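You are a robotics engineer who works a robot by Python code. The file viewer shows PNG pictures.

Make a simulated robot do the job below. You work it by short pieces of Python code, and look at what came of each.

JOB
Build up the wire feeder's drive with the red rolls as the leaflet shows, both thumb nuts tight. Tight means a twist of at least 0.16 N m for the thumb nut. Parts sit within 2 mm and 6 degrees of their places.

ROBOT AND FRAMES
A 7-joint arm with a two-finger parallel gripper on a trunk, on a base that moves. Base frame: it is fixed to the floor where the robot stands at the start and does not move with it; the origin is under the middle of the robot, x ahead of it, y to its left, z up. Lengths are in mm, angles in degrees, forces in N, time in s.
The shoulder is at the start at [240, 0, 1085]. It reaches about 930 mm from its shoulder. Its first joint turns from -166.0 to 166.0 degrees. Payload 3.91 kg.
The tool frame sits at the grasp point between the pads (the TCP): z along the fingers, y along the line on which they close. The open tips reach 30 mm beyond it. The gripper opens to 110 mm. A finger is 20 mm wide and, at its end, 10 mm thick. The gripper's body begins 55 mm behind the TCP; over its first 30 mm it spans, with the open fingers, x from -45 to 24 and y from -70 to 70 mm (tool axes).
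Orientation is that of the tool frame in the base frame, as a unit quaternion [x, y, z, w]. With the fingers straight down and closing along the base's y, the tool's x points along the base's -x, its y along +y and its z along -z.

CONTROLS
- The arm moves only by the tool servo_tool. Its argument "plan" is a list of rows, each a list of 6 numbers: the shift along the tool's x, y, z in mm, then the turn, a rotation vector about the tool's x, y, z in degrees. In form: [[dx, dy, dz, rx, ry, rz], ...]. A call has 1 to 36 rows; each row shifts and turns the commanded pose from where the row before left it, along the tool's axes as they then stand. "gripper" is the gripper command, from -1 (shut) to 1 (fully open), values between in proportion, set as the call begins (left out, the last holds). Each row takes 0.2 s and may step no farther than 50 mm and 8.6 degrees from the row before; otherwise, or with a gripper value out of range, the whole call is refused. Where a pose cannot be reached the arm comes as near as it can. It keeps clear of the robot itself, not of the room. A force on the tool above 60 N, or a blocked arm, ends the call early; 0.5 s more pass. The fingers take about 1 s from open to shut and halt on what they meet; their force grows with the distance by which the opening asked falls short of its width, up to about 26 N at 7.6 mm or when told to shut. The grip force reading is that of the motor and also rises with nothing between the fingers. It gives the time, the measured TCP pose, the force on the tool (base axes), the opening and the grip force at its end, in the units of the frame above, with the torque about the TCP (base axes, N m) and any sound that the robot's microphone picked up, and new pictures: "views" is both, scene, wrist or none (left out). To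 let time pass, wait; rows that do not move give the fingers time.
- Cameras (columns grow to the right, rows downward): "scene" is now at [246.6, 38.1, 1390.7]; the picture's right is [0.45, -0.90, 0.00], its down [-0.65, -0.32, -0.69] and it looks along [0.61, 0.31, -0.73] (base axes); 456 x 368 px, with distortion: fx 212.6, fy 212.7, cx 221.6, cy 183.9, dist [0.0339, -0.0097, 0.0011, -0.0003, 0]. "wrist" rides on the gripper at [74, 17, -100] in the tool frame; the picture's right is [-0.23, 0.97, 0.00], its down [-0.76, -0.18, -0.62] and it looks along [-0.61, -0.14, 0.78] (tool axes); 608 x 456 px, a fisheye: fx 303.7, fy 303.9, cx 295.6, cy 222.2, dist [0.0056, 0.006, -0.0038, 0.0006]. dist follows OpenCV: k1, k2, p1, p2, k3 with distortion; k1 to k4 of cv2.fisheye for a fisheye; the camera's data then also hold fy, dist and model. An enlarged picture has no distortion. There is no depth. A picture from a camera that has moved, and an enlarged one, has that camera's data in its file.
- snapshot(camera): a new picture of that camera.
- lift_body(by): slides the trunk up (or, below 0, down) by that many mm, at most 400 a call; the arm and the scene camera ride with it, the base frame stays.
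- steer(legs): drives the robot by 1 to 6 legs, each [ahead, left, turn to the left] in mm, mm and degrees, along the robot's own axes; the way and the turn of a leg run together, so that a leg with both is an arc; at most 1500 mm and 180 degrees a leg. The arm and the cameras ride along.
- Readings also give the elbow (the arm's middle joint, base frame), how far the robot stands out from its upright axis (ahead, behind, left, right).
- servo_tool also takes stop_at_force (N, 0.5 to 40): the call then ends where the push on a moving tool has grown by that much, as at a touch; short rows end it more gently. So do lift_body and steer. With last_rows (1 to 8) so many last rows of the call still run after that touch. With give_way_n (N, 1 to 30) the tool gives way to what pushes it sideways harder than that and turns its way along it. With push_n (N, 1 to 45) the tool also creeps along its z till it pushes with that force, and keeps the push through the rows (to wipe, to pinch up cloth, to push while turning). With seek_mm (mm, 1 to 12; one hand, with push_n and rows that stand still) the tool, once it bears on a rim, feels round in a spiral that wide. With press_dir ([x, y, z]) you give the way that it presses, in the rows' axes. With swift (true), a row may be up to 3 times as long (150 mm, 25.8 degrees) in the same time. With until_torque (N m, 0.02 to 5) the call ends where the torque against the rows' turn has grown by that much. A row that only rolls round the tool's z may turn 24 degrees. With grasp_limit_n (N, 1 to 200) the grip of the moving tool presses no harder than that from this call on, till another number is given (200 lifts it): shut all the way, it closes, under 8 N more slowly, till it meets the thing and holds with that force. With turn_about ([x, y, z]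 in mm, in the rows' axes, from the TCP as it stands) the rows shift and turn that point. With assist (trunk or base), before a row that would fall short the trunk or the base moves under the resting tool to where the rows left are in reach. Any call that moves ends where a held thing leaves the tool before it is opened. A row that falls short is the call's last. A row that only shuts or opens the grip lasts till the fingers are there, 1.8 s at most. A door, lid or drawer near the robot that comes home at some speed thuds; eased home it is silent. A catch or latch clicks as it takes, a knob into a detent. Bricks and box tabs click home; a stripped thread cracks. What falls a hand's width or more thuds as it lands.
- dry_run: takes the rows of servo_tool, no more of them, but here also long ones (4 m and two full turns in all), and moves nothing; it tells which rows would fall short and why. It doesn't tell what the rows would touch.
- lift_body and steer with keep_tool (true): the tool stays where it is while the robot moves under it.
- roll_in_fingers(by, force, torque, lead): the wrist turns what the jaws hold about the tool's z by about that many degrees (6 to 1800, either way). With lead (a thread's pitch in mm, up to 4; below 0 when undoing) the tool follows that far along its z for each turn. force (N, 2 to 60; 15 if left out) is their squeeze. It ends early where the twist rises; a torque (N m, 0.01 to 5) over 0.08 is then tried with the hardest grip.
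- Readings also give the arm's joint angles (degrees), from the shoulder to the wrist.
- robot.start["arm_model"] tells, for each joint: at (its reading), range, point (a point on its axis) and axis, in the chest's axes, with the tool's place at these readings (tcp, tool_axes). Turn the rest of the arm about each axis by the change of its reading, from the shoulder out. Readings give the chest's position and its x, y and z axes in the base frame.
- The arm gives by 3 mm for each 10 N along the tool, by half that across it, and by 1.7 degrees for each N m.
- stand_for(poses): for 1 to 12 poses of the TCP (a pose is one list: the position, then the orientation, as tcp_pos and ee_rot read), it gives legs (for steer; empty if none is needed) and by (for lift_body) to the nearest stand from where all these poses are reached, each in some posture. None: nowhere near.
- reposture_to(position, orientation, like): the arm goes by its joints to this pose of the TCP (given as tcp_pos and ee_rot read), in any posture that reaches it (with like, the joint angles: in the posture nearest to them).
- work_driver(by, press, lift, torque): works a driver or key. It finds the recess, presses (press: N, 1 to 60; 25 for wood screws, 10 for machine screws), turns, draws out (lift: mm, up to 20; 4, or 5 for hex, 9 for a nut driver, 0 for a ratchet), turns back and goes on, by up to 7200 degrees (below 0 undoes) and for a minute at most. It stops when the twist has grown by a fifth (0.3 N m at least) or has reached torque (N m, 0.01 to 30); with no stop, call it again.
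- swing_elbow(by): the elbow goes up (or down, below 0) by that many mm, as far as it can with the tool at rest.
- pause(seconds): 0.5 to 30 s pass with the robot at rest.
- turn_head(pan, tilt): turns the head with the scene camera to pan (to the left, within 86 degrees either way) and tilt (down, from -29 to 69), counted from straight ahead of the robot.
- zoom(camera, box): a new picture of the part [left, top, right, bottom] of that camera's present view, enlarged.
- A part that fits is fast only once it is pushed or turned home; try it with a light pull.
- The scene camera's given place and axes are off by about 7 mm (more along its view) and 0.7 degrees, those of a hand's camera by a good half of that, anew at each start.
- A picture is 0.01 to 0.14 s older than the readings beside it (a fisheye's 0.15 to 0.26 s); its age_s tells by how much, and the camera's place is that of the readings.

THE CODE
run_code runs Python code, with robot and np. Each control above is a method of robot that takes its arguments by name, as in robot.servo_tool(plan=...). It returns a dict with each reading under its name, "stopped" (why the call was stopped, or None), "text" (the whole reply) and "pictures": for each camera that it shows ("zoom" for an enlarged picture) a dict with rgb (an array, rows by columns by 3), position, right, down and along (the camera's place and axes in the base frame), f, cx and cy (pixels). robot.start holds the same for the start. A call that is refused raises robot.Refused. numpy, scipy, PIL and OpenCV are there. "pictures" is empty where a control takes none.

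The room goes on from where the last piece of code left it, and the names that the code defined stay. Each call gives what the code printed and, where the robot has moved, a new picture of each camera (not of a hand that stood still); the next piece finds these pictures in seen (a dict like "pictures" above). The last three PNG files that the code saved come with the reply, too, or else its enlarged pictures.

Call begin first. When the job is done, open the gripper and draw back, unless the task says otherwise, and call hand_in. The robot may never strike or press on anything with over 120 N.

Request:
begin()

```text
The code runs in /workdir/runs/start0.
time_s: 0.0
tcp_pos: [546.2, -89.9, 1165.7]
ee_rot: [0.0, 1.0, 0.0, 0.0]
contact_force: [0.7, 0.0, -0.2]
ft_torque: [-0.05, 0.0, 0.01]
width: 110.1
grasp_force: 0.1
joint angles: [-48.0, 107.7, 51.6, 118.4, 53.6, 112.0, 96.1]
elbow: [485.9, 230.1, 1217.7]
trunk travel left (down, up): [-600.0, 82.0]
robot x, y, heading: [-1.0, 3.6, -0.1]
stands out: [593.0, 340.0, 340.0, 340.0]
chest position: [139.6, -0.5, 1085.0]
chest axes: [[1.0, 0.0, 0.0], [0.0, 1.0, 0.0], [0.0, 0.0, 1.0]]
head pan, tilt: [26.4, 46.7]
at 0 s; pictures: scene, wrist
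```

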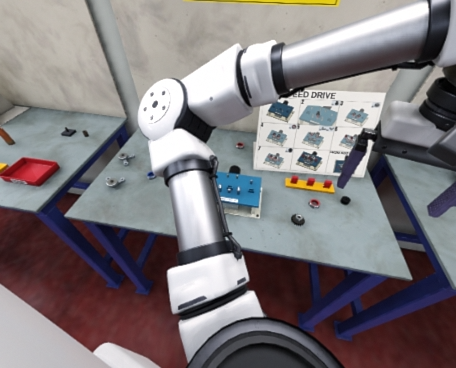

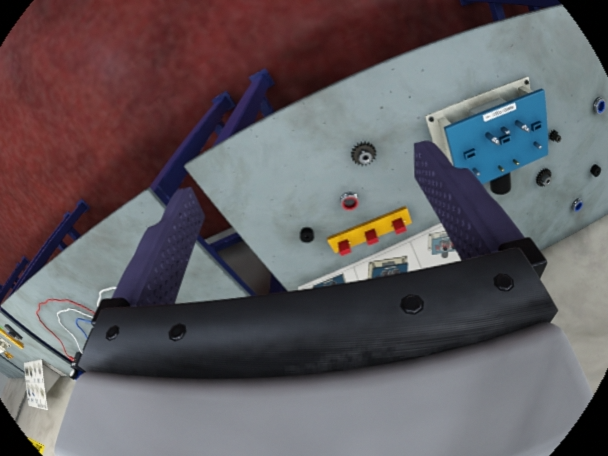

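```python
print(robot.start.keys())
print(robot.start['arm_model'])
for k,v in robot.start['pictures'].items():
    print(k,{a:b for a,b in v.items() if a!='rgb'})
r=robot.zoom(camera='scene',box=[250,85,390,185])
print(r['text'])
print({a:b for a,b in r['pictures']['zoom'].items() if a!='rgb'}, r['pictures']['zoom']['rgb'].shape)
```

```text
dict_keys(['stopped', 'text', 'time_s', 'tcp_pos', 'ee_rot', 'contact_force', 'ft_torque', 'width', 'grasp_force', 'joint angles', 'elbow', 'trunk travel left (down, up)', 'robot x, y, heading', 'stands out', 'chest position', 'chest axes', 'head pan, tilt', 'pictures', 'arm_model'])
{'at': [-48.01, 107.74, 51.62, 118.43, 53.64, 112.01, 96.07], 'range': [[-164.0, 164.0], [-66.0, 124.0], [-147.0, 147.0], [2.0, 147.0], [-164.0, 164.0], [-115.0, 115.0], [-172.0, 172.0]], 'point': [[100.0, 0.0, 100.0], [100.0, 0.0, 0.0], [168.8, 76.5, 32.9], [345.5, 231.4, 130.6], [384.2, 136.0, 193.2], [408.0, -89.7, 284.9], [408.0, -89.7, 214.9]], 'axis': [[0.0, 0.0, -1.0], [0.7432, -0.669, 0.0], [0.6372, 0.7079, 0.3048], [0.6213, -0.2378, -0.7466], [0.0976, -0.9219, 0.3749], [0.9944, 0.1053, 0.0], [0.0, -0.0002, -1.0]], 'slides': [False, False, False, False, False, False, False], 'tcp': [408.0, -89.8, 79.9], 'tool_axes': [[-1.0, 0.0005, 0.0], [0.0005, 1.0, -0.0002], [0.0, -0.0002, -1.0]]}
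scene {'position': array([ 246.6,   38.1, 1390.7]), 'right': array([ 0.4452, -0.8954,  0.    ]), 'down': array([-0.6514, -0.3239, -0.6861]), 'along': array([ 0.6144,  0.3054, -0.7275]), 'f': 212.6, 'cx': 221.6, 'cy': 183.9, 'fy': 212.7, 'dist': array([ 0.0339, -0.0097,  0.0011, -0.0003,  0.    ]), 'model': 'radial', 'age_s': 0.019}
wrist {'position': array([ 475. ,  -74.5, 1266.2]), 'right': array([ 2.276e-01,  9.737e-01, -6.000e-04]), 'down': array([ 0.7613, -0.1775,  0.6236]), 'along': array([ 0.607 , -0.1424, -0.7818]), 'f': 303.7, 'cx': 295.6, 'cy': 222.2, 'fy': 303.9, 'dist': array([ 0.0056,  0.006 , -0.0038,  0.0006]), 'model': 'fisheye', 'age_s': 0.179}
3.32 times; it has an f, cx and cy of its own
{'position': array([ 246.6,   38.1, 1390.7]), 'right': array([ 0.4452, -0.8954,  0.    ]), 'down': array([-0.6514, -0.3239, -0.6861]), 'along': array([ 0.6144,  0.3054, -0.7275]), 'f': 705.7, 'cx': -93.9, 'cy': 347.4, 'age_s': 0.019} (373, 456, 3)
at 0 s; pictures: 002_zoom.png
```

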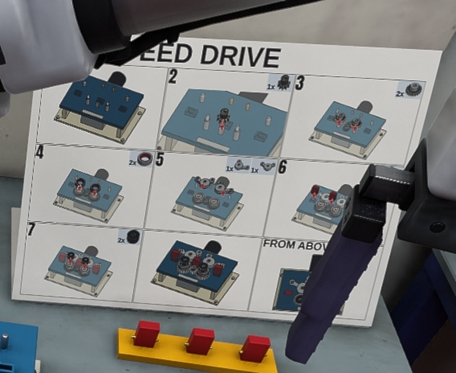

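```python
import cv2, numpy as np
from PIL import Image
from scipy.spatial.transform import Rotation as Rot
np.set_printoptions(precision=2,suppress=True,linewidth=150)
def camR(c): 
    M=np.array([c['right'],c['down'],c['along']],float).T
    U,_,Vt=np.linalg.svd(M); return U@Vt
def ray(c,u,v):
    K=np.array([[c['f'],0,c['cx']],[0,c.get('fy',c['f']),c['cy']],[0,0,1.]])
    p=np.array([[[u,v]]],float)
    m=c.get('model')
    if m=='fisheye':
        x=(u-c['cx'])/c['f'];y=(v-c['cy'])/c['fy'];td=np.hypot(x,y);t=td;k=c['dist']
        for i in range(10): t=td/(1+k[0]*t**2+k[1]*t**4+k[2]*t**6+k[3]*t**8)
        d=np.array([x/max(td,1e-9)*np.sin(t),y/max(td,1e-9)*np.sin(t),np.cos(t)])
    elif m=='radial':
        q=cv2.undistortPoints(p,K,np.array(c['dist'],float))[0,0]; d=np.array([q[0],q[1],1])
    else:
        d=np.array([(u-c['cx'])/c['f'],(v-c['cy'])/c.get('fy',c['f']),1])
    d=camR(c)@d
    return np.array(c['position'],float),d/np.linalg.norm(d)
def proj(c,P):
    P=np.atleast_2d(np.array(P,float)); q=(P-np.array(c['position']))@camR(c)
    m=c.get('model')
    if m=='fisheye':
        r=np.hypot(q[:,0],q[:,1]);t=np.arctan2(r,q[:,2]);k=c['dist']
        td=t*(1+k[0]*t**2+k[1]*t**4+k[2]*t**6+k[3]*t**8);s=td/np.maximum(r,1e-9)
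        x=q[:,0]*s;y=q[:,1]*s
    else:
        x=q[:,0]/q[:,2];y=q[:,1]/q[:,2]
        if m=='radial':
            k1,k2,p1,p2,k3=c['dist'];r2=x*x+y*y;s=1+k1*r2+k2*r2**2+k3*r2**3
            x,y=x*s+2*p1*x*y+p2*(r2+2*x*x),y*s+p1*(r2+2*y*y)+2*p2*x*y
    return np.stack([x*c['f']+c['cx'],y*c.get('fy',c['f'])+c['cy']],1)
def tri(obs):
    A=np.zeros((3,3));b=np.zeros(3);rs=[ray(*o) for o in obs]
    for o,d in rs:
        M=np.eye(3)-np.outer(d,d);A+=M;b+=M@o
    p=np.linalg.solve(A,b)
    return p,[float(np.linalg.norm(np.cross(p-o,d))) for o,d in rs]
def onz(c,u,v,z):
    o,d=ray(c,u,v);return o+d*(z-o[2])/d[2]
S0=robot.start['pictures']['scene'];W0=robot.start['pictures']['wrist']
for n,a,b in [('gear',(297,219),(364,153)),('red',(314,203),(349,201)),('nut',(345,200),(307,235)),('tablecorner',(412,280),(185,162)),('base corner',(260,218),(428,117))]:
    print(n,tri([(S0,*a),(W0,*b)]))
r=robot.zoom(camera='wrist',box=[410,60,608,220])
r=robot.zoom(camera='wrist',box=[280,120,440,280])
r=robot.zoom(camera='scene',box=[90,120,270,230])
```

```text
gear (array([724.22,  -8.42, 786.02]), [0.9392643384959989, 0.9392643384961014])
red (array([826.33, -48.12, 778.94]), [1.10791331776008, 1.1079133177601195])
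nut (array([ 901.44, -148.5 ,  769.51]), [0.7013845029968206, 0.7013845029968803])
tablecorner (array([ 659.34, -320.12,  798.25]), [0.9965743995055933, 0.9965743995057259])
base corner (array([665.79, 105.12, 800.23]), [2.882190033336429, 2.8821900333365007])
at 0 s; pictures: 003_zoom.png, 004_zoom.png, 005_zoom.png
```

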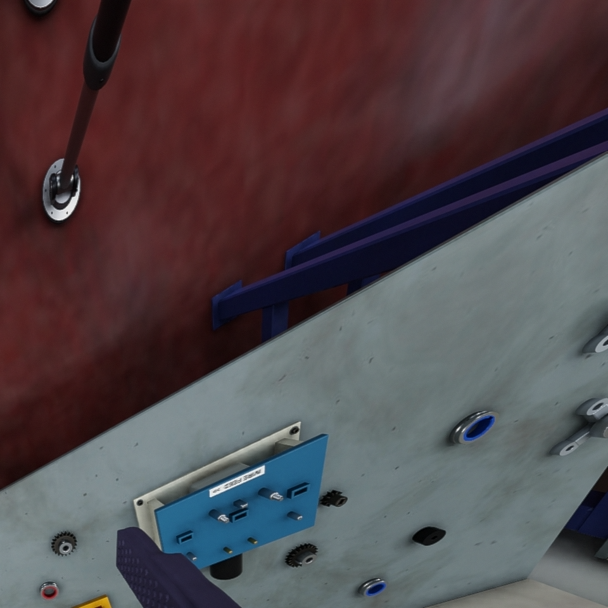

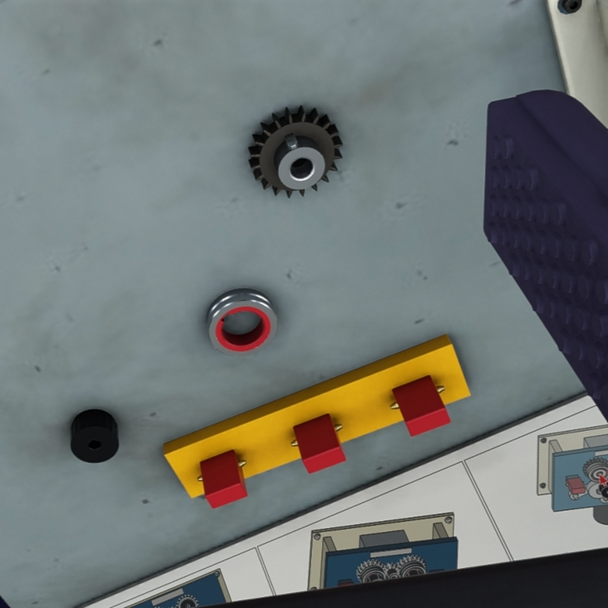

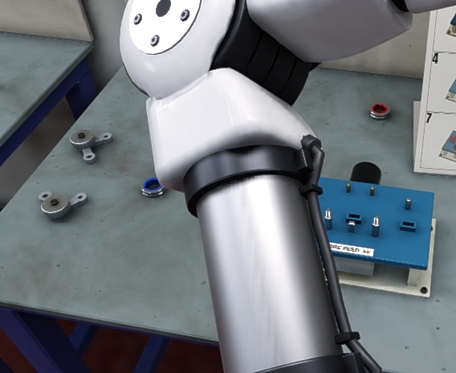

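```python
for n,a in [('near left corner',(65,215)),('near right',(412,280)),('far left',(125,123)),('leaf BL',(254,170)),('leaf BR',(364,178)),('plate FR',(260,206)),('plate BR',(262,178)),('arm1',(124,158)),('arm2',(114,183)),('blue',(151,175)),('red2',(240,146))]:
    print(n,onz(S0,*a,780))
r=robot.zoom(camera='scene',box=[255,95,325,152])
r=robot.zoom(camera='scene',box=[315,95,385,152])
r=robot.zoom(camera='scene',box=[255,125,325,182])
```

```text
near left corner [393.37 709.45 780.  ]
near right [ 672.   -329.99  780.  ]
far left [933.53 956.56 780.  ]
leaf BL [894.94 208.27 780.  ]
leaf BR [1045.89 -201.57  780.  ]
plate FR [726.15 122.49 780.  ]
plate BR [864.64 162.6  780.  ]
arm1 [711.35 751.55 780.  ]
arm2 [578.6  675.66 780.  ]
blue [678.6  575.71 780.  ]
red2 [1022.32  326.31  780.  ]
at 0 s; pictures: 006_zoom.png, 007_zoom.png, 008_zoom.png
```

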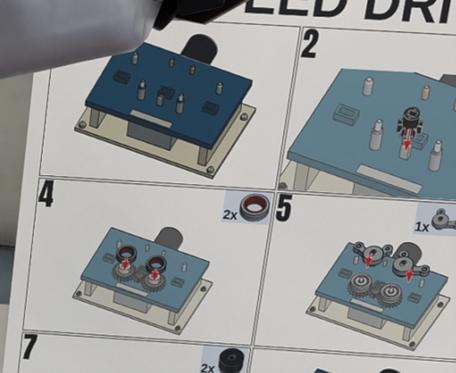

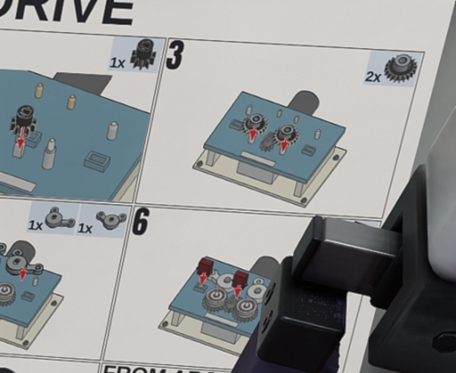

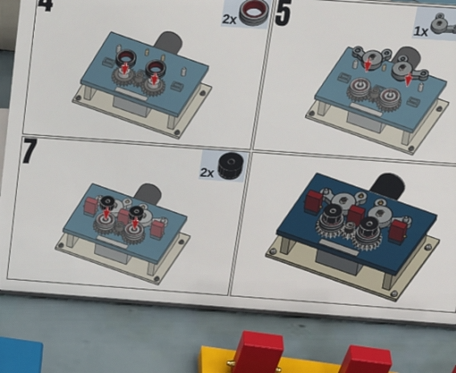

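```python
last=robot.start
def upd(r):
    global last
    last=r; return r
def pose(r=None):
    r=r or last
    return np.array(r['tcp_pos'],float),Rot.from_quat(r['ee_rot'])
def brief(r=None):
    r=r or last
    p,R=pose(r)
    print('t',r['time_s'],'p',p,'yaw/tilt',np.round(yawtilt(R),2),'F',r['contact_force'],'T',r['ft_torque'],'w',r['width'],'gf',r['grasp_force'],'stop',r['stopped'])
RD=Rot.from_quat([0,1,0,0])
def Rdown(yaw,pitch=0,roll=0):
    # yaw about base z; pitch about tool y ; roll about tool x
    return Rot.from_euler('z',yaw,degrees=True)*RD*Rot.from_euler('y',pitch,degrees=True)*Rot.from_euler('x',roll,degrees=True)
def yawtilt(R):
    M=R.as_matrix(); yaw=np.degrees(np.arctan2(-M[0,1],M[1,1]))
    e=(Rdown(yaw).inv()*R).as_rotvec(degrees=True)
    return [yaw,e[1],e[0]]
def rows_to(p0,R0,p1,R1,step=40,astep=7,nmin=1):
    rv=(R0.inv()*R1).as_rotvec(degrees=True)
    n=int(max(nmin,np.ceil(np.linalg.norm(p1-p0)/step),np.ceil(np.linalg.norm(rv)/astep)))
    rows=[];R=R0
    for i in range(n):
        d=R.inv().apply((p1-p0)/n)
        rows.append([*map(float,d),*map(float,rv/n)])
        R=R*Rot.from_rotvec(rv/n,degrees=True)
    return rows
r=upd(robot.steer(legs=[[0,0,15],[110,0,0]]))
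print(r['text'])
r=upd(robot.turn_head(pan=0,tilt=48))
```

```text
time_s: 2.4
tcp_pos: [659.9, 81.3, 1165.1]
ee_rot: [-0.129, 0.992, 0.0, 0.0]
contact_force: [-0.2, 0.7, -0.2]
ft_torque: [0.01, 0.01, 0.02]
width: 110.1
grasp_force: 0.0
joint angles: [-48.0, 107.7, 51.6, 118.4, 53.6, 112.0, 96.1]
elbow: [518.9, 376.3, 1215.6]
trunk travel left (down, up): [-600.0, 82.0]
robot x, y, heading: [105.8, 29.9, 14.8]
stands out: [593.0, 340.0, 340.0, 340.0]
chest position: [242.3, 64.0, 1085.2]
chest axes: [[0.9667, 0.2559, -0.0005], [-0.2559, 0.9667, 0.0], [0.0005, 0.0001, 1.0]]
head pan, tilt: [26.4, 46.7]
at 4 s; pictures: scene, wrist
```

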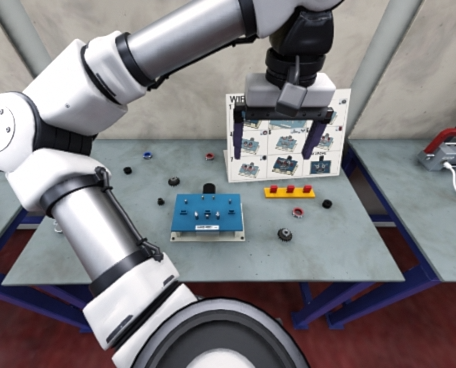

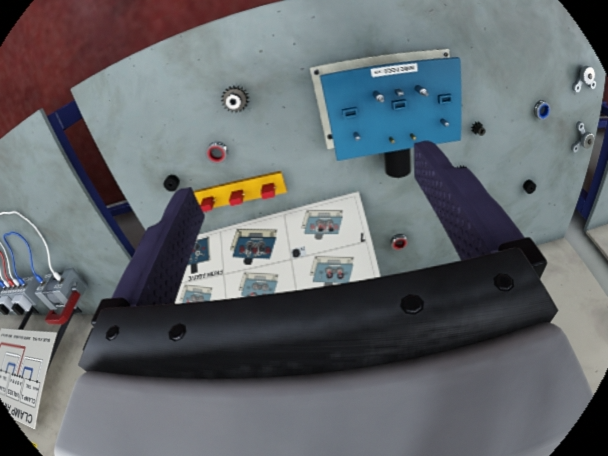

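```python
S1=seen['scene'];W1=seen['wrist']
H=15.0
Nn=np.array([np.cos(np.radians(H)),np.sin(np.radians(H)),0]);Tt=np.array([-Nn[1],Nn[0],0]);Zz=np.array([0,0,1.])
def B(n,t,z): return Nn*n+Tt*t+Zz*z
def toB(p): p=np.array(p); return np.array([p@Nn,p@Tt,p[2]])
for n,a,b,c in [('gear',(297,219),(364,153),(235,99)),('red',(314,203),(349,201),(217,152)),('nut',(345,200),(307,235),(171,183)),('tablecorner',(412,280),(185,162),(71,91))]:
    p,e=tri([(S0,*a),(W0,*b),(W1,*c)]);print(n,toB(p),e)
print(toB(tri([(S1,229,182),(W1,359,192)])[0]))
def goto(p,R,step=40,astep=7,**kw):
    p0,R0=pose()
    rows=rows_to(p0,R0,np.array(p,float),R,step,astep)
    while rows:
        r=upd(robot.servo_tool(plan=rows[:36],**kw)); rows=rows[36:]
        if r['stopped']: print('STOPPED',r['stopped']);break
    return r
R=Rdown(15,30);print(R.as_matrix())
p0,R0=pose()
print(robot.dry_run(plan=rows_to(p0,R0,B(700,-220,1130),Rdown(15,30)))['text'])
print(robot.dry_run(plan=rows_to(p0,R0,B(700,-220,1130),Rdown(15,-30)))['text'])
```

```text
gear [ 684.95 -193.83  804.21] [3.632036396328176, 2.717179130956895, 2.192409948332073]
red [ 764.9  -254.36  803.91] [3.7635315003269643, 3.3775382295062717, 2.0177248933630096]
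nut [ 794.49 -357.64  812.71] [4.740468575075714, 3.7550118404441695, 1.94227952714957]
tablecorner [ 558.02 -486.73  790.83] [1.9360344016954354, 2.604991805713733, 3.4683761823983237]
[903.96 -30.04 798.79]
[[-0.84 -0.26 -0.48]
 [-0.22  0.97 -0.13]
 [ 0.5  -0.   -0.87]]
every row is in reach
every row is in reach
at 4 s; pictures: scene, wrist
```

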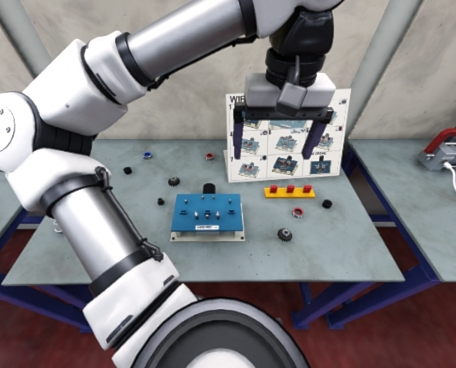

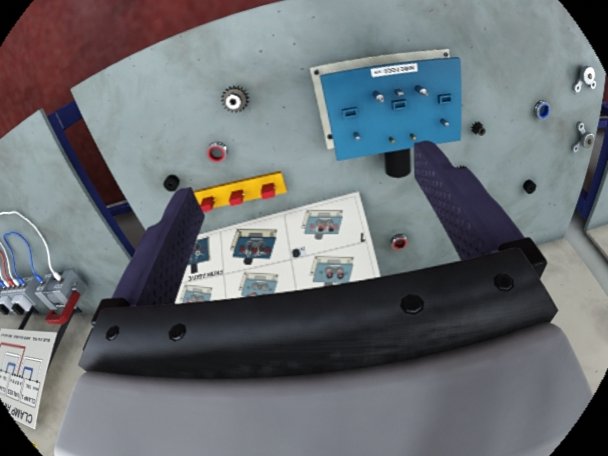

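```python
r=goto(B(740,-200,1090),Rdown(15,-30),views='both');brief();print(r['joint angles'],r['elbow'])
```

```text
t 5.3 p [ 767.7   -2.  1089. ] yaw/tilt [ 15.31 -29.85  -0.31] F [0.4, 0.1, -0.3] T [0.03, 0.03, 0.0] w 110.1 gf 0.1 stop None
[-34.9, 112.8, 69.9, 124.8, 89.8, 94.6, 86.9] [576.2, 316.5, 1236.9]
at 5 s; pictures: scene, wrist
```

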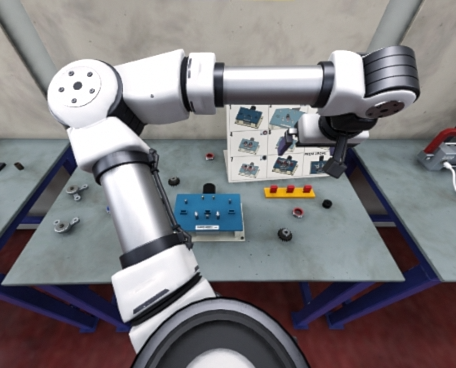

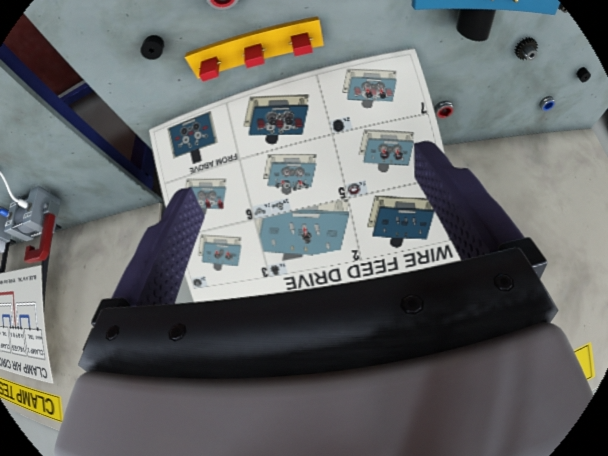

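```python
def zm(cam,box):
    return robot.zoom(camera=cam,box=[int(b) for b in box])['pictures']['zoom']
def zc(cam,u,v,h=50):
    return zm(cam,[u-h,v-h,u+h,v+h])
def save(img,name,rot=False,s=1):
    im=Image.fromarray(np.asarray(img).astype(np.uint8))
    if rot: im=im.rotate(180)
    if s!=1: im=im.resize((int(im.width*s),int(im.height*s)),Image.LANCZOS)
    im.save(name)
a=zc('wrist',193,137);b=zc('wrist',276,115);c=zc('wrist',368,90,55)
save(a['rgb'],'a.png',True,1.5);save(b['rgb'],'b.png',True,1.5);save(c['rgb'],'c.png',True,1.5)
```

```text
at 5 s; pictures: a.png, b.png, c.png
```

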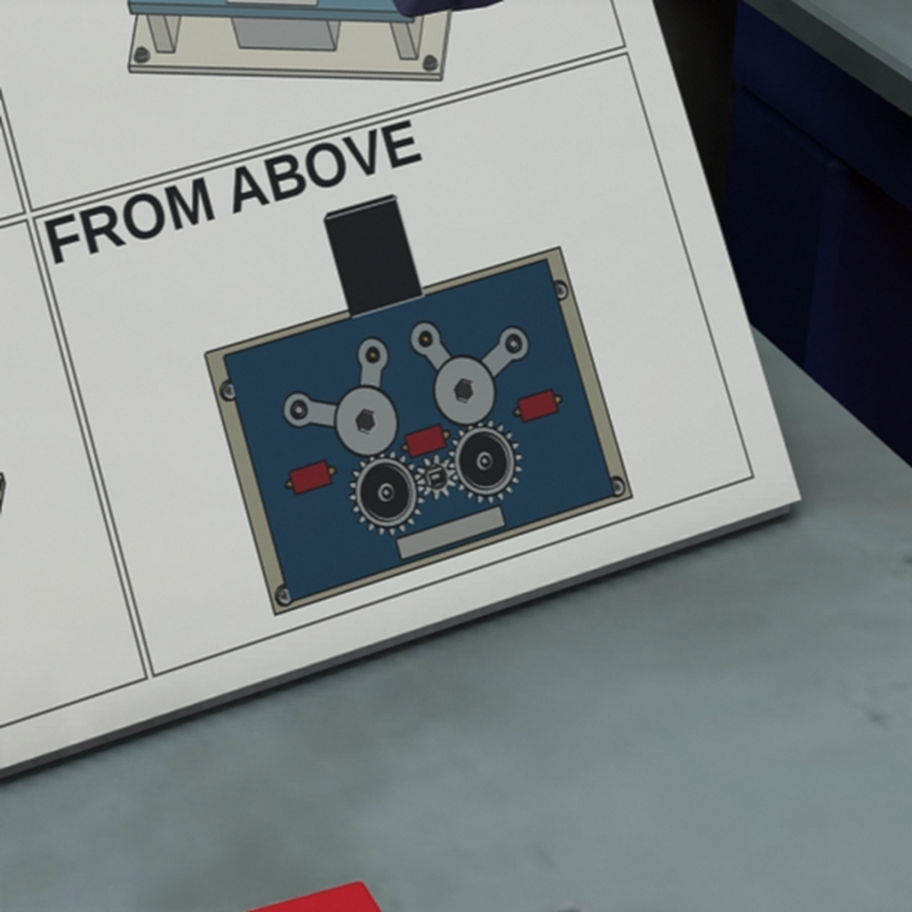

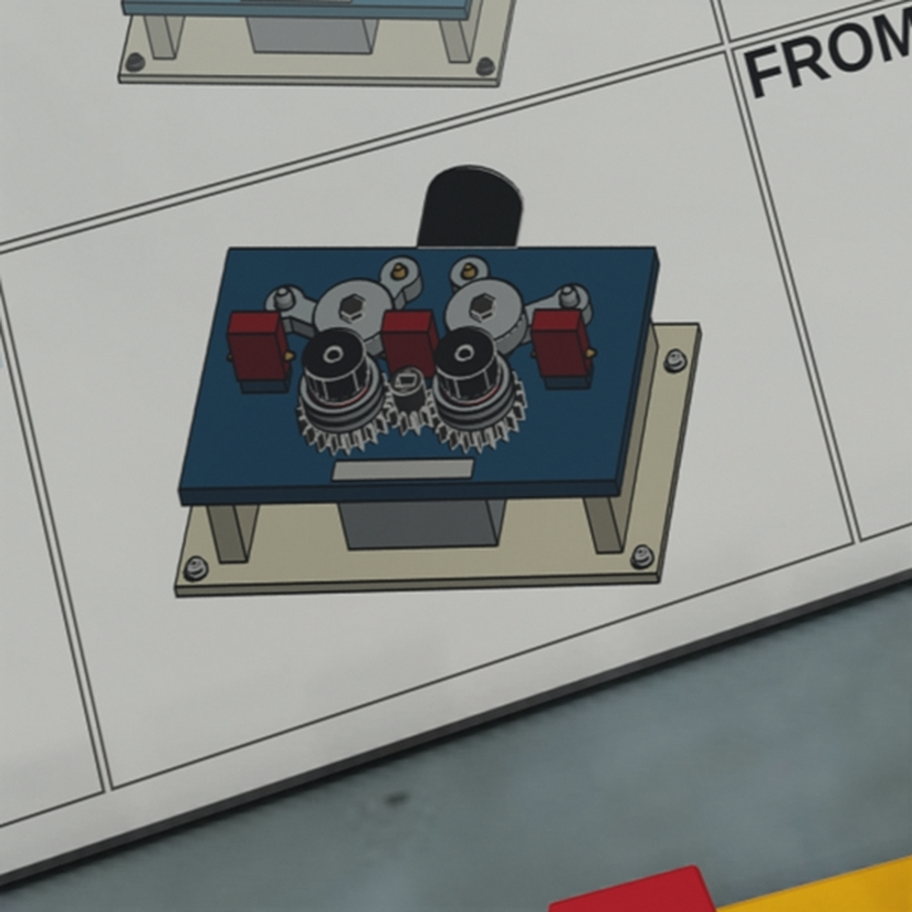

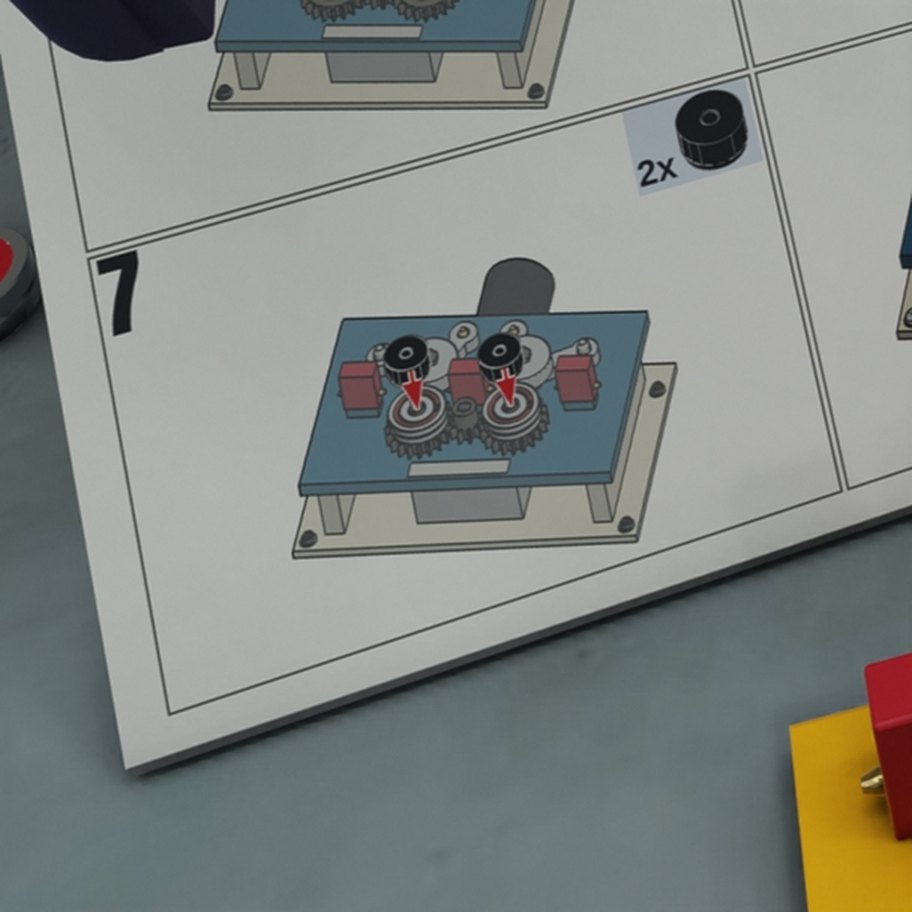

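```python
a=zc('wrist',305,235,55);b=zc('wrist',388,160);c=zc('wrist',290,180,50)
save(a['rgb'],'a.png',True,1.5);save(b['rgb'],'b.png',True,1.5);save(c['rgb'],'c.png',True,1.5)
```

```text
at 5 s; pictures: a.png, b.png, c.png
```

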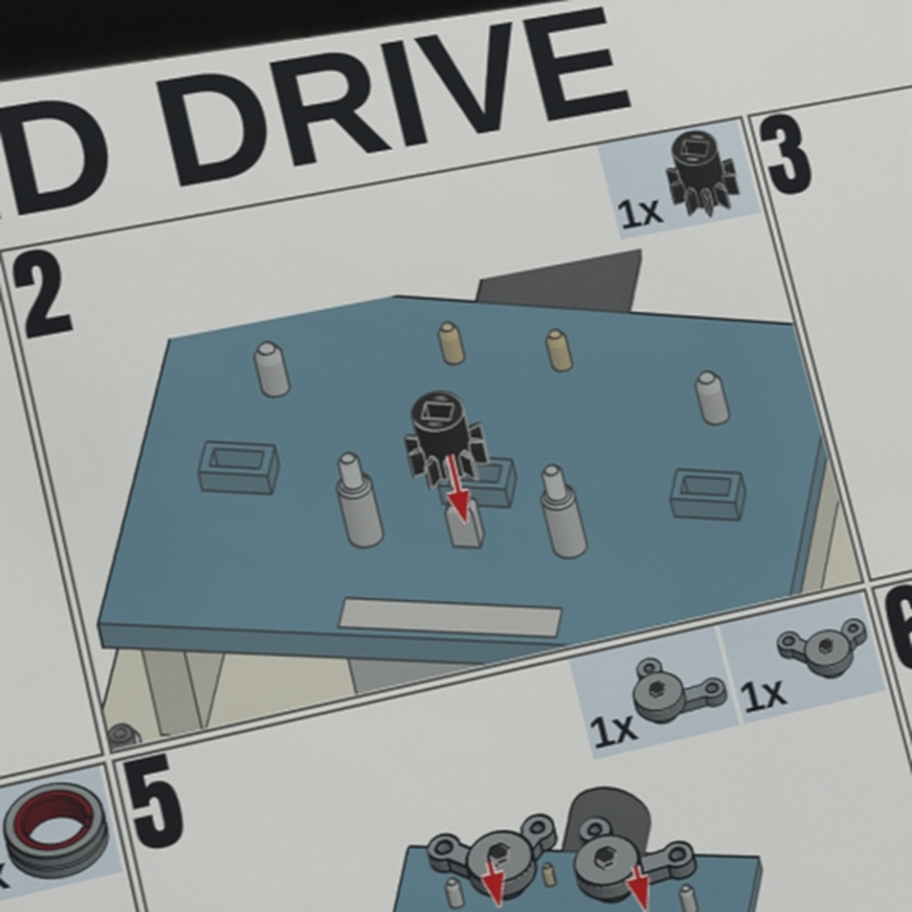

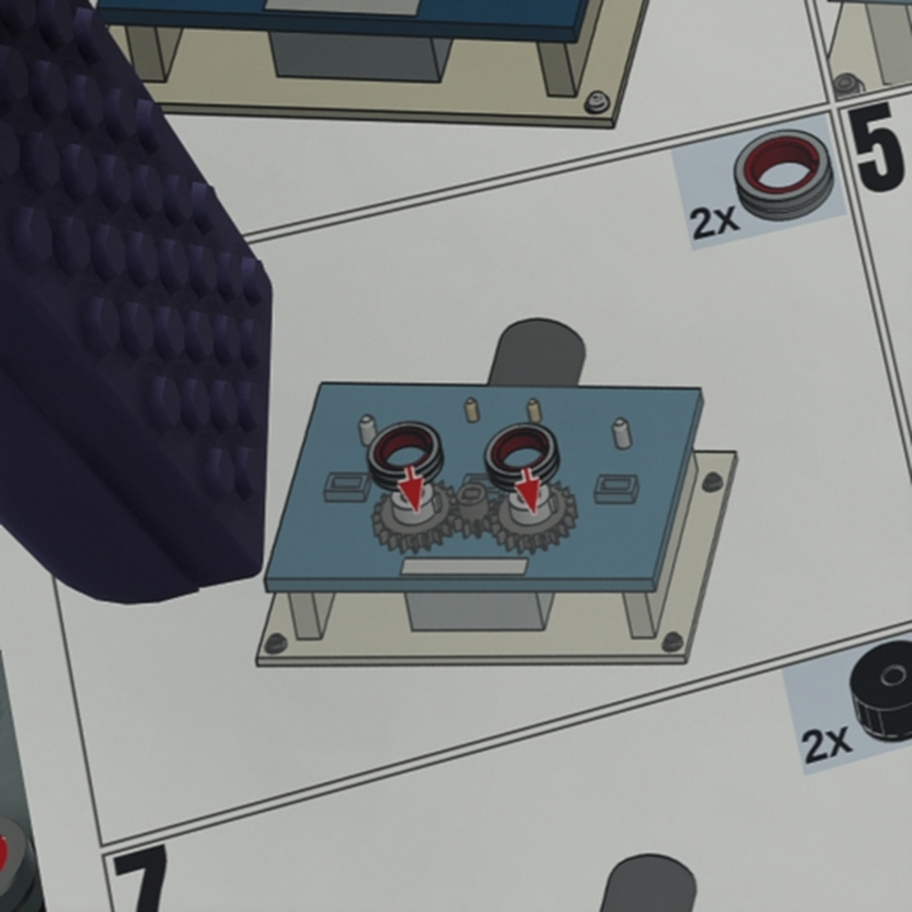

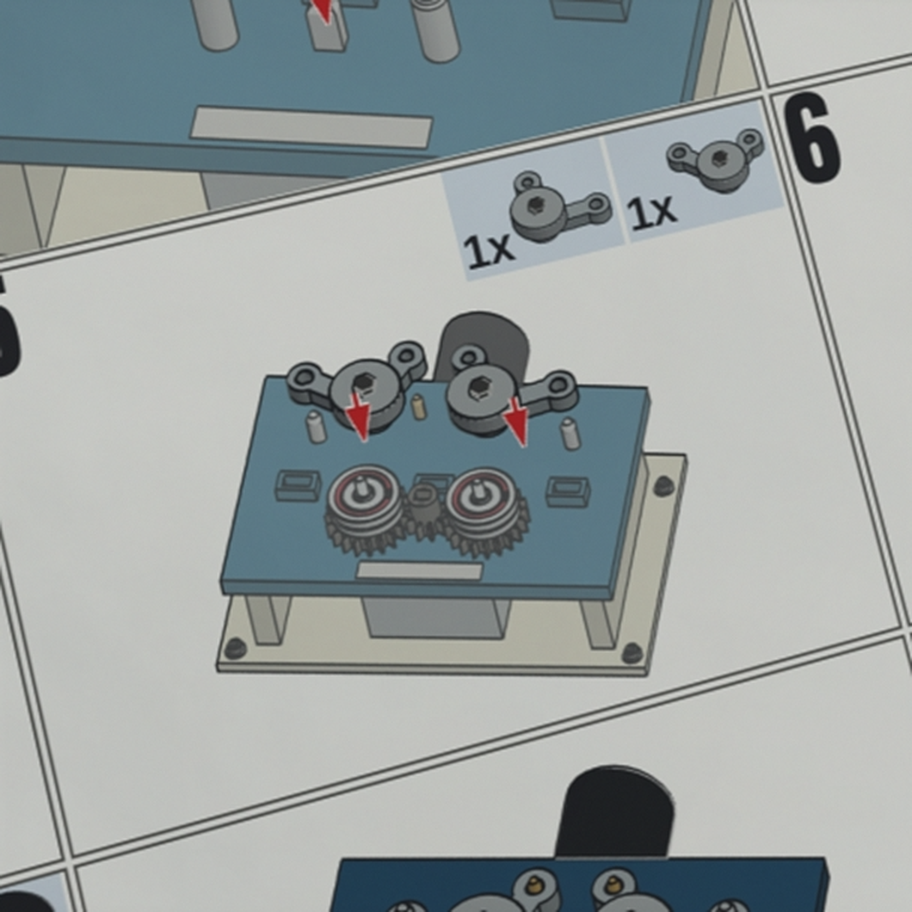

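```python
r=goto(B(760,-300,1080),Rdown(15,-30),views='both');brief()
Wl=r['pictures']['wrist']
```

```text
t 6.4 p [ 809.5  -92.8 1079.9] yaw/tilt [ 14.8  -30.25   0.3 ] F [0.4, 0.1, -0.6] T [0.01, -0.01, -0.05] w 110.1 gf 0.0 stop None
at 6 s; pictures: scene, wrist
```

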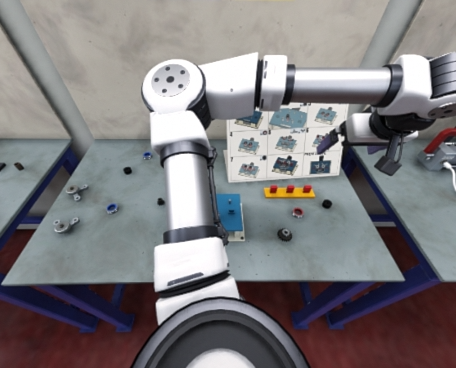

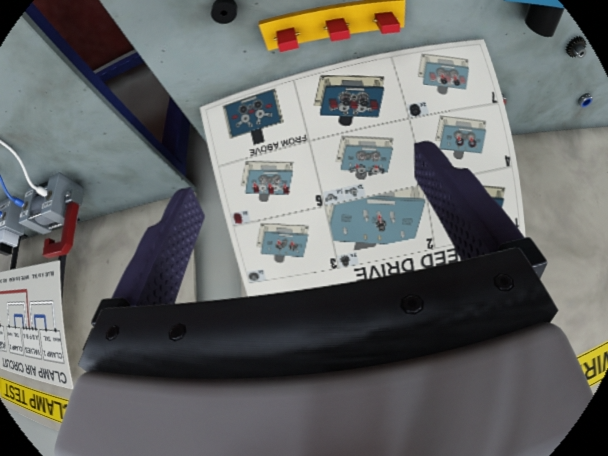

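```python
a=zc('wrist',265,188,45);b=zc('wrist',278,246,45);c=zc('wrist',251,113,35)
save(a['rgb'],'a.png',True,1.5);save(b['rgb'],'b.png',True,1.5);save(c['rgb'],'c.png',True,1.5)
Zabove=c
```

```text
at 6 s; pictures: a.png, b.png, c.png
```

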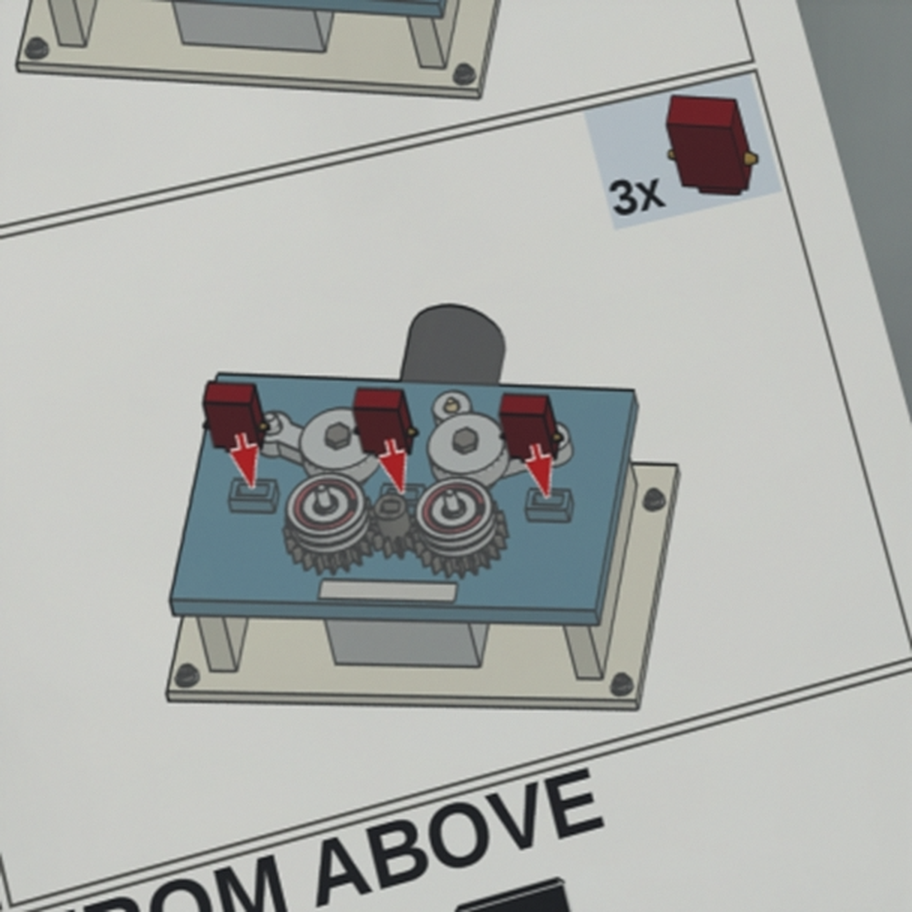

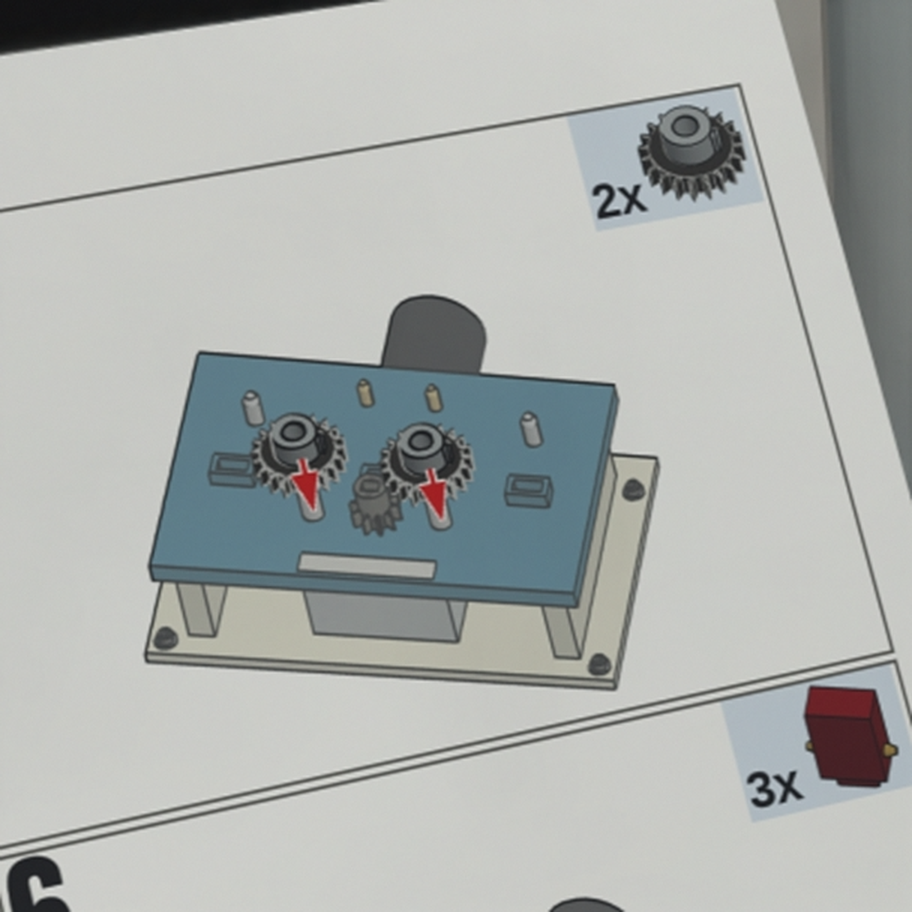

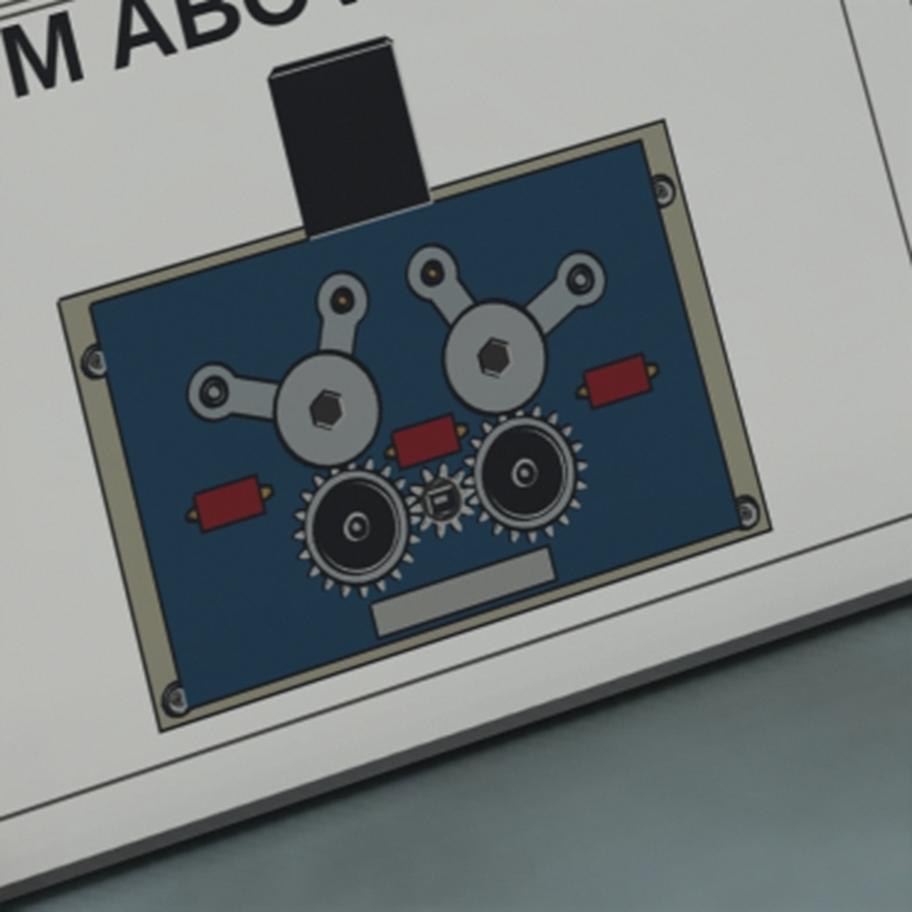

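```python
r=goto(B(720,-100,1080),Rdown(15,0))
r=goto(B(740,20,1000),Rdown(15,10),views='both');brief();print(r['joint angles'],r['elbow'],r['ee_rot'],r['tcp_pos'])
print({a:b for a,b in r['pictures']['wrist'].items() if a!='rgb'})
print({a:b for a,b in Zabove.items() if a!='rgb'})
print({a:b for a,b in Wl.items() if a!='rgb'})
```

```text
t 9.2 p [706.2 211.1 995.5] yaw/tilt [15.   10.07  0.06] F [0.4, 0.4, -0.6] T [0.02, -0.01, -0.02] w 110.1 gf 0.1 stop None
[-63.4, 102.3, 79.9, 116.7, 66.1, 99.0, 124.1] [446.6, 428.5, 1167.2] [-0.13, 0.988, -0.012, -0.087] [706.2, 211.1, 995.5]
{'position': array([ 649.5,  213.3, 1107.6]), 'right': array([-0.03,  1.  , -0.04]), 'down': array([0.88, 0.05, 0.48]), 'along': array([ 0.48, -0.02, -0.88]), 'f': 303.7, 'cx': 295.6, 'cy': 222.2, 'fy': 303.9, 'dist': array([ 0.01,  0.01, -0.  ,  0.  ]), 'model': 'fisheye', 'age_s': 0.17}
{'position': array([ 694.5, -106.4, 1129.6]), 'right': array([-0.06,  0.99,  0.11]), 'down': array([ 0.38, -0.08,  0.92]), 'along': array([ 0.92,  0.1 , -0.37]), 'f': 2198.5, 'cx': 658.4, 'cy': 1155.9, 'age_s': 0.171}
{'position': array([ 694.5, -106.4, 1129.6]), 'right': array([-0.06,  0.99,  0.11]), 'down': array([ 0.38, -0.08,  0.92]), 'along': array([ 0.92,  0.1 , -0.37]), 'f': 303.7, 'cx': 295.6, 'cy': 222.2, 'fy': 303.9, 'dist': array([ 0.01,  0.01, -0.  ,  0.  ]), 'model': 'fisheye', 'age_s': 0.171}
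at 9 s; pictures: scene, wrist
```

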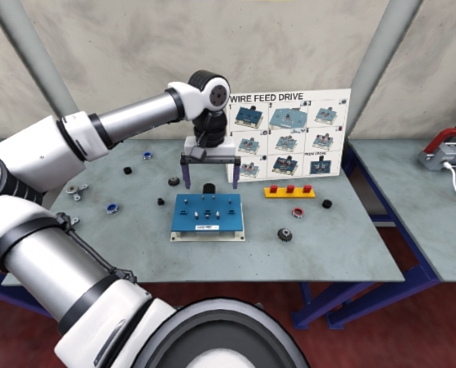

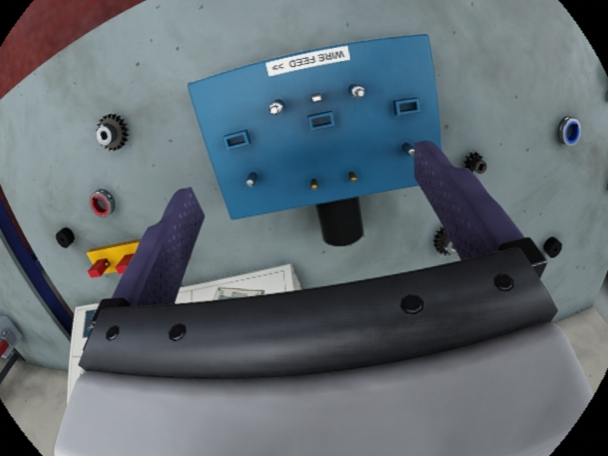

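```python
np.set_printoptions(precision=3,suppress=True,linewidth=150)
print(B(740,20,1000))
upd(robot.pause(seconds=0.5));brief()
goto(B(740,20,1000),Rdown(15,10));brief()
upd(robot.pause(seconds=0.5));brief()
goto(B(740,20,1000),Rdown(15,10));brief()
print(last['text'])
a=zm('wrist',[255,65,385,195]);save(a['rgb'],'a.png',True,1.5)
print({k:b for k,b in a.items() if k!='rgb'})
```

```text
[ 709.609  210.845 1000.   ]
t 9.7 p [706.6 211.3 995.9] yaw/tilt [14.97 10.14 -0.29] F [0.4, 0.4, 1.1] T [0.0, -0.04, 0.0] w 110.1 gf 0.0 stop None
t 10.3 p [ 710.5  211.5 1000.9] yaw/tilt [14.9 10.1  0.3] F [0.8, 0.2, 0.3] T [-0.03, -0.03, -0.01] w 110.1 gf 0.1 stop None
t 10.8 p [ 710.4  211.5 1000.7] yaw/tilt [14.9 10.1  0.3] F [-0.5, 0.0, -0.7] T [-0.03, -0.02, -0.02] w 110.1 gf 0.1 stop None
t 11.4 p [ 710.1  211.  1000.8] yaw/tilt [14.96  9.79 -0.36] F [-0.3, 0.0, 0.7] T [-0.02, -0.02, -0.01] w 110.1 gf 0.1 stop None
time_s: 11.4
tcp_pos: [710.1, 211.0, 1000.8]
ee_rot: [-0.13, 0.988, -0.008, -0.085]
contact_force: [-0.3, 0.0, 0.7]
ft_torque: [-0.02, -0.02, -0.01]
width: 110.1
grasp_force: 0.1
joint angles: [-62.8, 102.8, 79.6, 116.1, 66.1, 99.3, 124.0]
elbow: [448.4, 425.2, 1170.7]
joints allow a turn about the tool's z of: [50.0, -300.0]
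trunk travel left (down, up): [-600.0, 82.0]
robot x, y, heading: [104.0, 27.4, 14.7]
stands out: [720.0, 340.0, 365.0, 340.0]
chest position: [242.5, 64.0, 1085.5]
chest axes: [[0.9667, 0.2559, 0.0], [-0.2559, 0.9667, 0.0], [0.0, 0.0, 1.0]]
head pan, tilt: [0.1, 48.1]
{'position': array([ 652.6,  212.1, 1111.5]), 'right': array([-0.035,  0.999, -0.032]), 'down': array([0.873, 0.046, 0.486]), 'along': array([ 0.487, -0.011, -0.874]), 'f': 1223.8, 'cx': 190.1, 'cy': 717.7, 'age_s': 0.17}
at 11 s; pictures: scene, wrist, a.png
```

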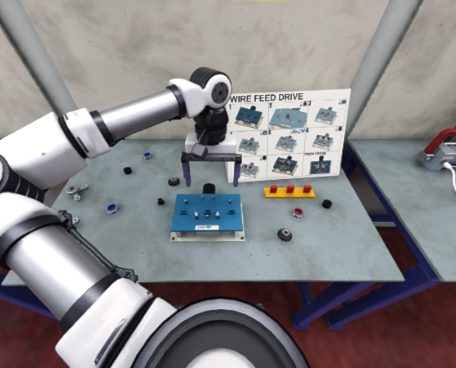

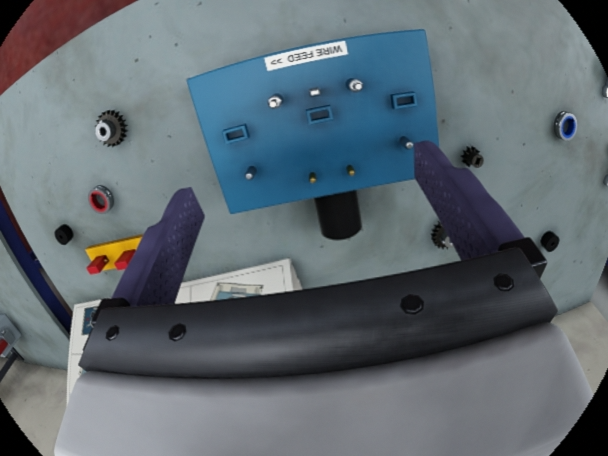

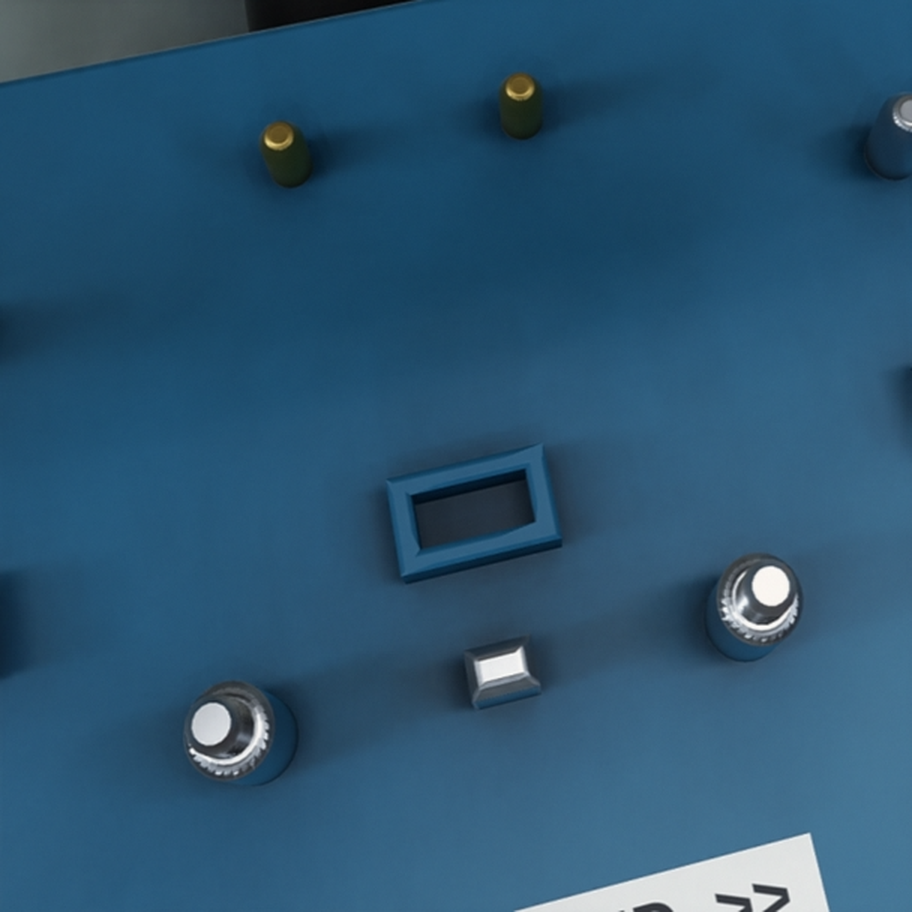

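```python
cmd=[B(740,20,1000),Rdown(15,10)]
def mv(p=None,R=None,step=35,astep=7,settle=1,**kw):
    p=cmd[0].copy() if p is None else np.array(p,float); R=cmd[1] if R is None else R
    rows=rows_to(cmd[0],cmd[1],p,R,step,astep)+[[0]*6]*settle
    while rows:
        r=upd(robot.servo_tool(plan=rows[:36],**kw)); rows=rows[36:]
        if r['stopped']:
            print('STOPPED',r['stopped']); cmd[0],cmd[1]=pose(); return r
    cmd[0],cmd[1]=p,R
    return r
def err():
    p,R=pose(); return toB(p-cmd[0]),(cmd[1].inv()*R).as_rotvec(degrees=True)
W2=seen['wrist']
print(toB(tri([(W2,275,102),(W1,379,98)])[0]), toB(tri([(W2,188,78),(W1,322,73)])[0]))
cal=[]
def grab(tag=None):
    r=upd(robot.pause(seconds=0.5))
    c=robot.snapshot(camera='wrist')['pictures']['wrist']
    c['tcp']=pose(r)
    return c
for yaw in [15,60,105,150]:
    mv(B(740,20,980),Rdown(yaw,0)); c=grab(); cal.append(c); print(yaw,err(),last['joint angles'])
save(np.vstack([np.hstack([cal[0]['rgb'],cal[1]['rgb']]),np.hstack([cal[2]['rgb'],cal[3]['rgb']])]),'a.png')
```

```text
[706.11    7.391 880.27 ] [665.712 -59.794 859.722]
15 (array([ 1.936, -2.014,  3.2  ]), array([-0.425, -0.287,  0.053])) [-66.2, 101.5, 79.4, 123.2, 74.9, 92.6, 121.4]
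60 (array([ 2.124, -0.926,  1.3  ]), array([0.   , 0.   , 0.254])) [-67.1, 105.9, 81.9, 123.0, 72.2, 88.1, 78.3]
105 (array([ 3.238, -1.017,  2.1  ]), array([-0.027, -0.412, -0.114])) [-67.3, 109.1, 83.3, 123.0, 70.6, 85.5, 33.7]
150 (array([ 2.723, -1.397,  2.1  ]), array([ 0.243, -0.421,  0.018])) [-67.1, 107.7, 82.4, 123.0, 71.2, 86.9, -11.7]
at 20 s; pictures: scene, wrist, a.png
```

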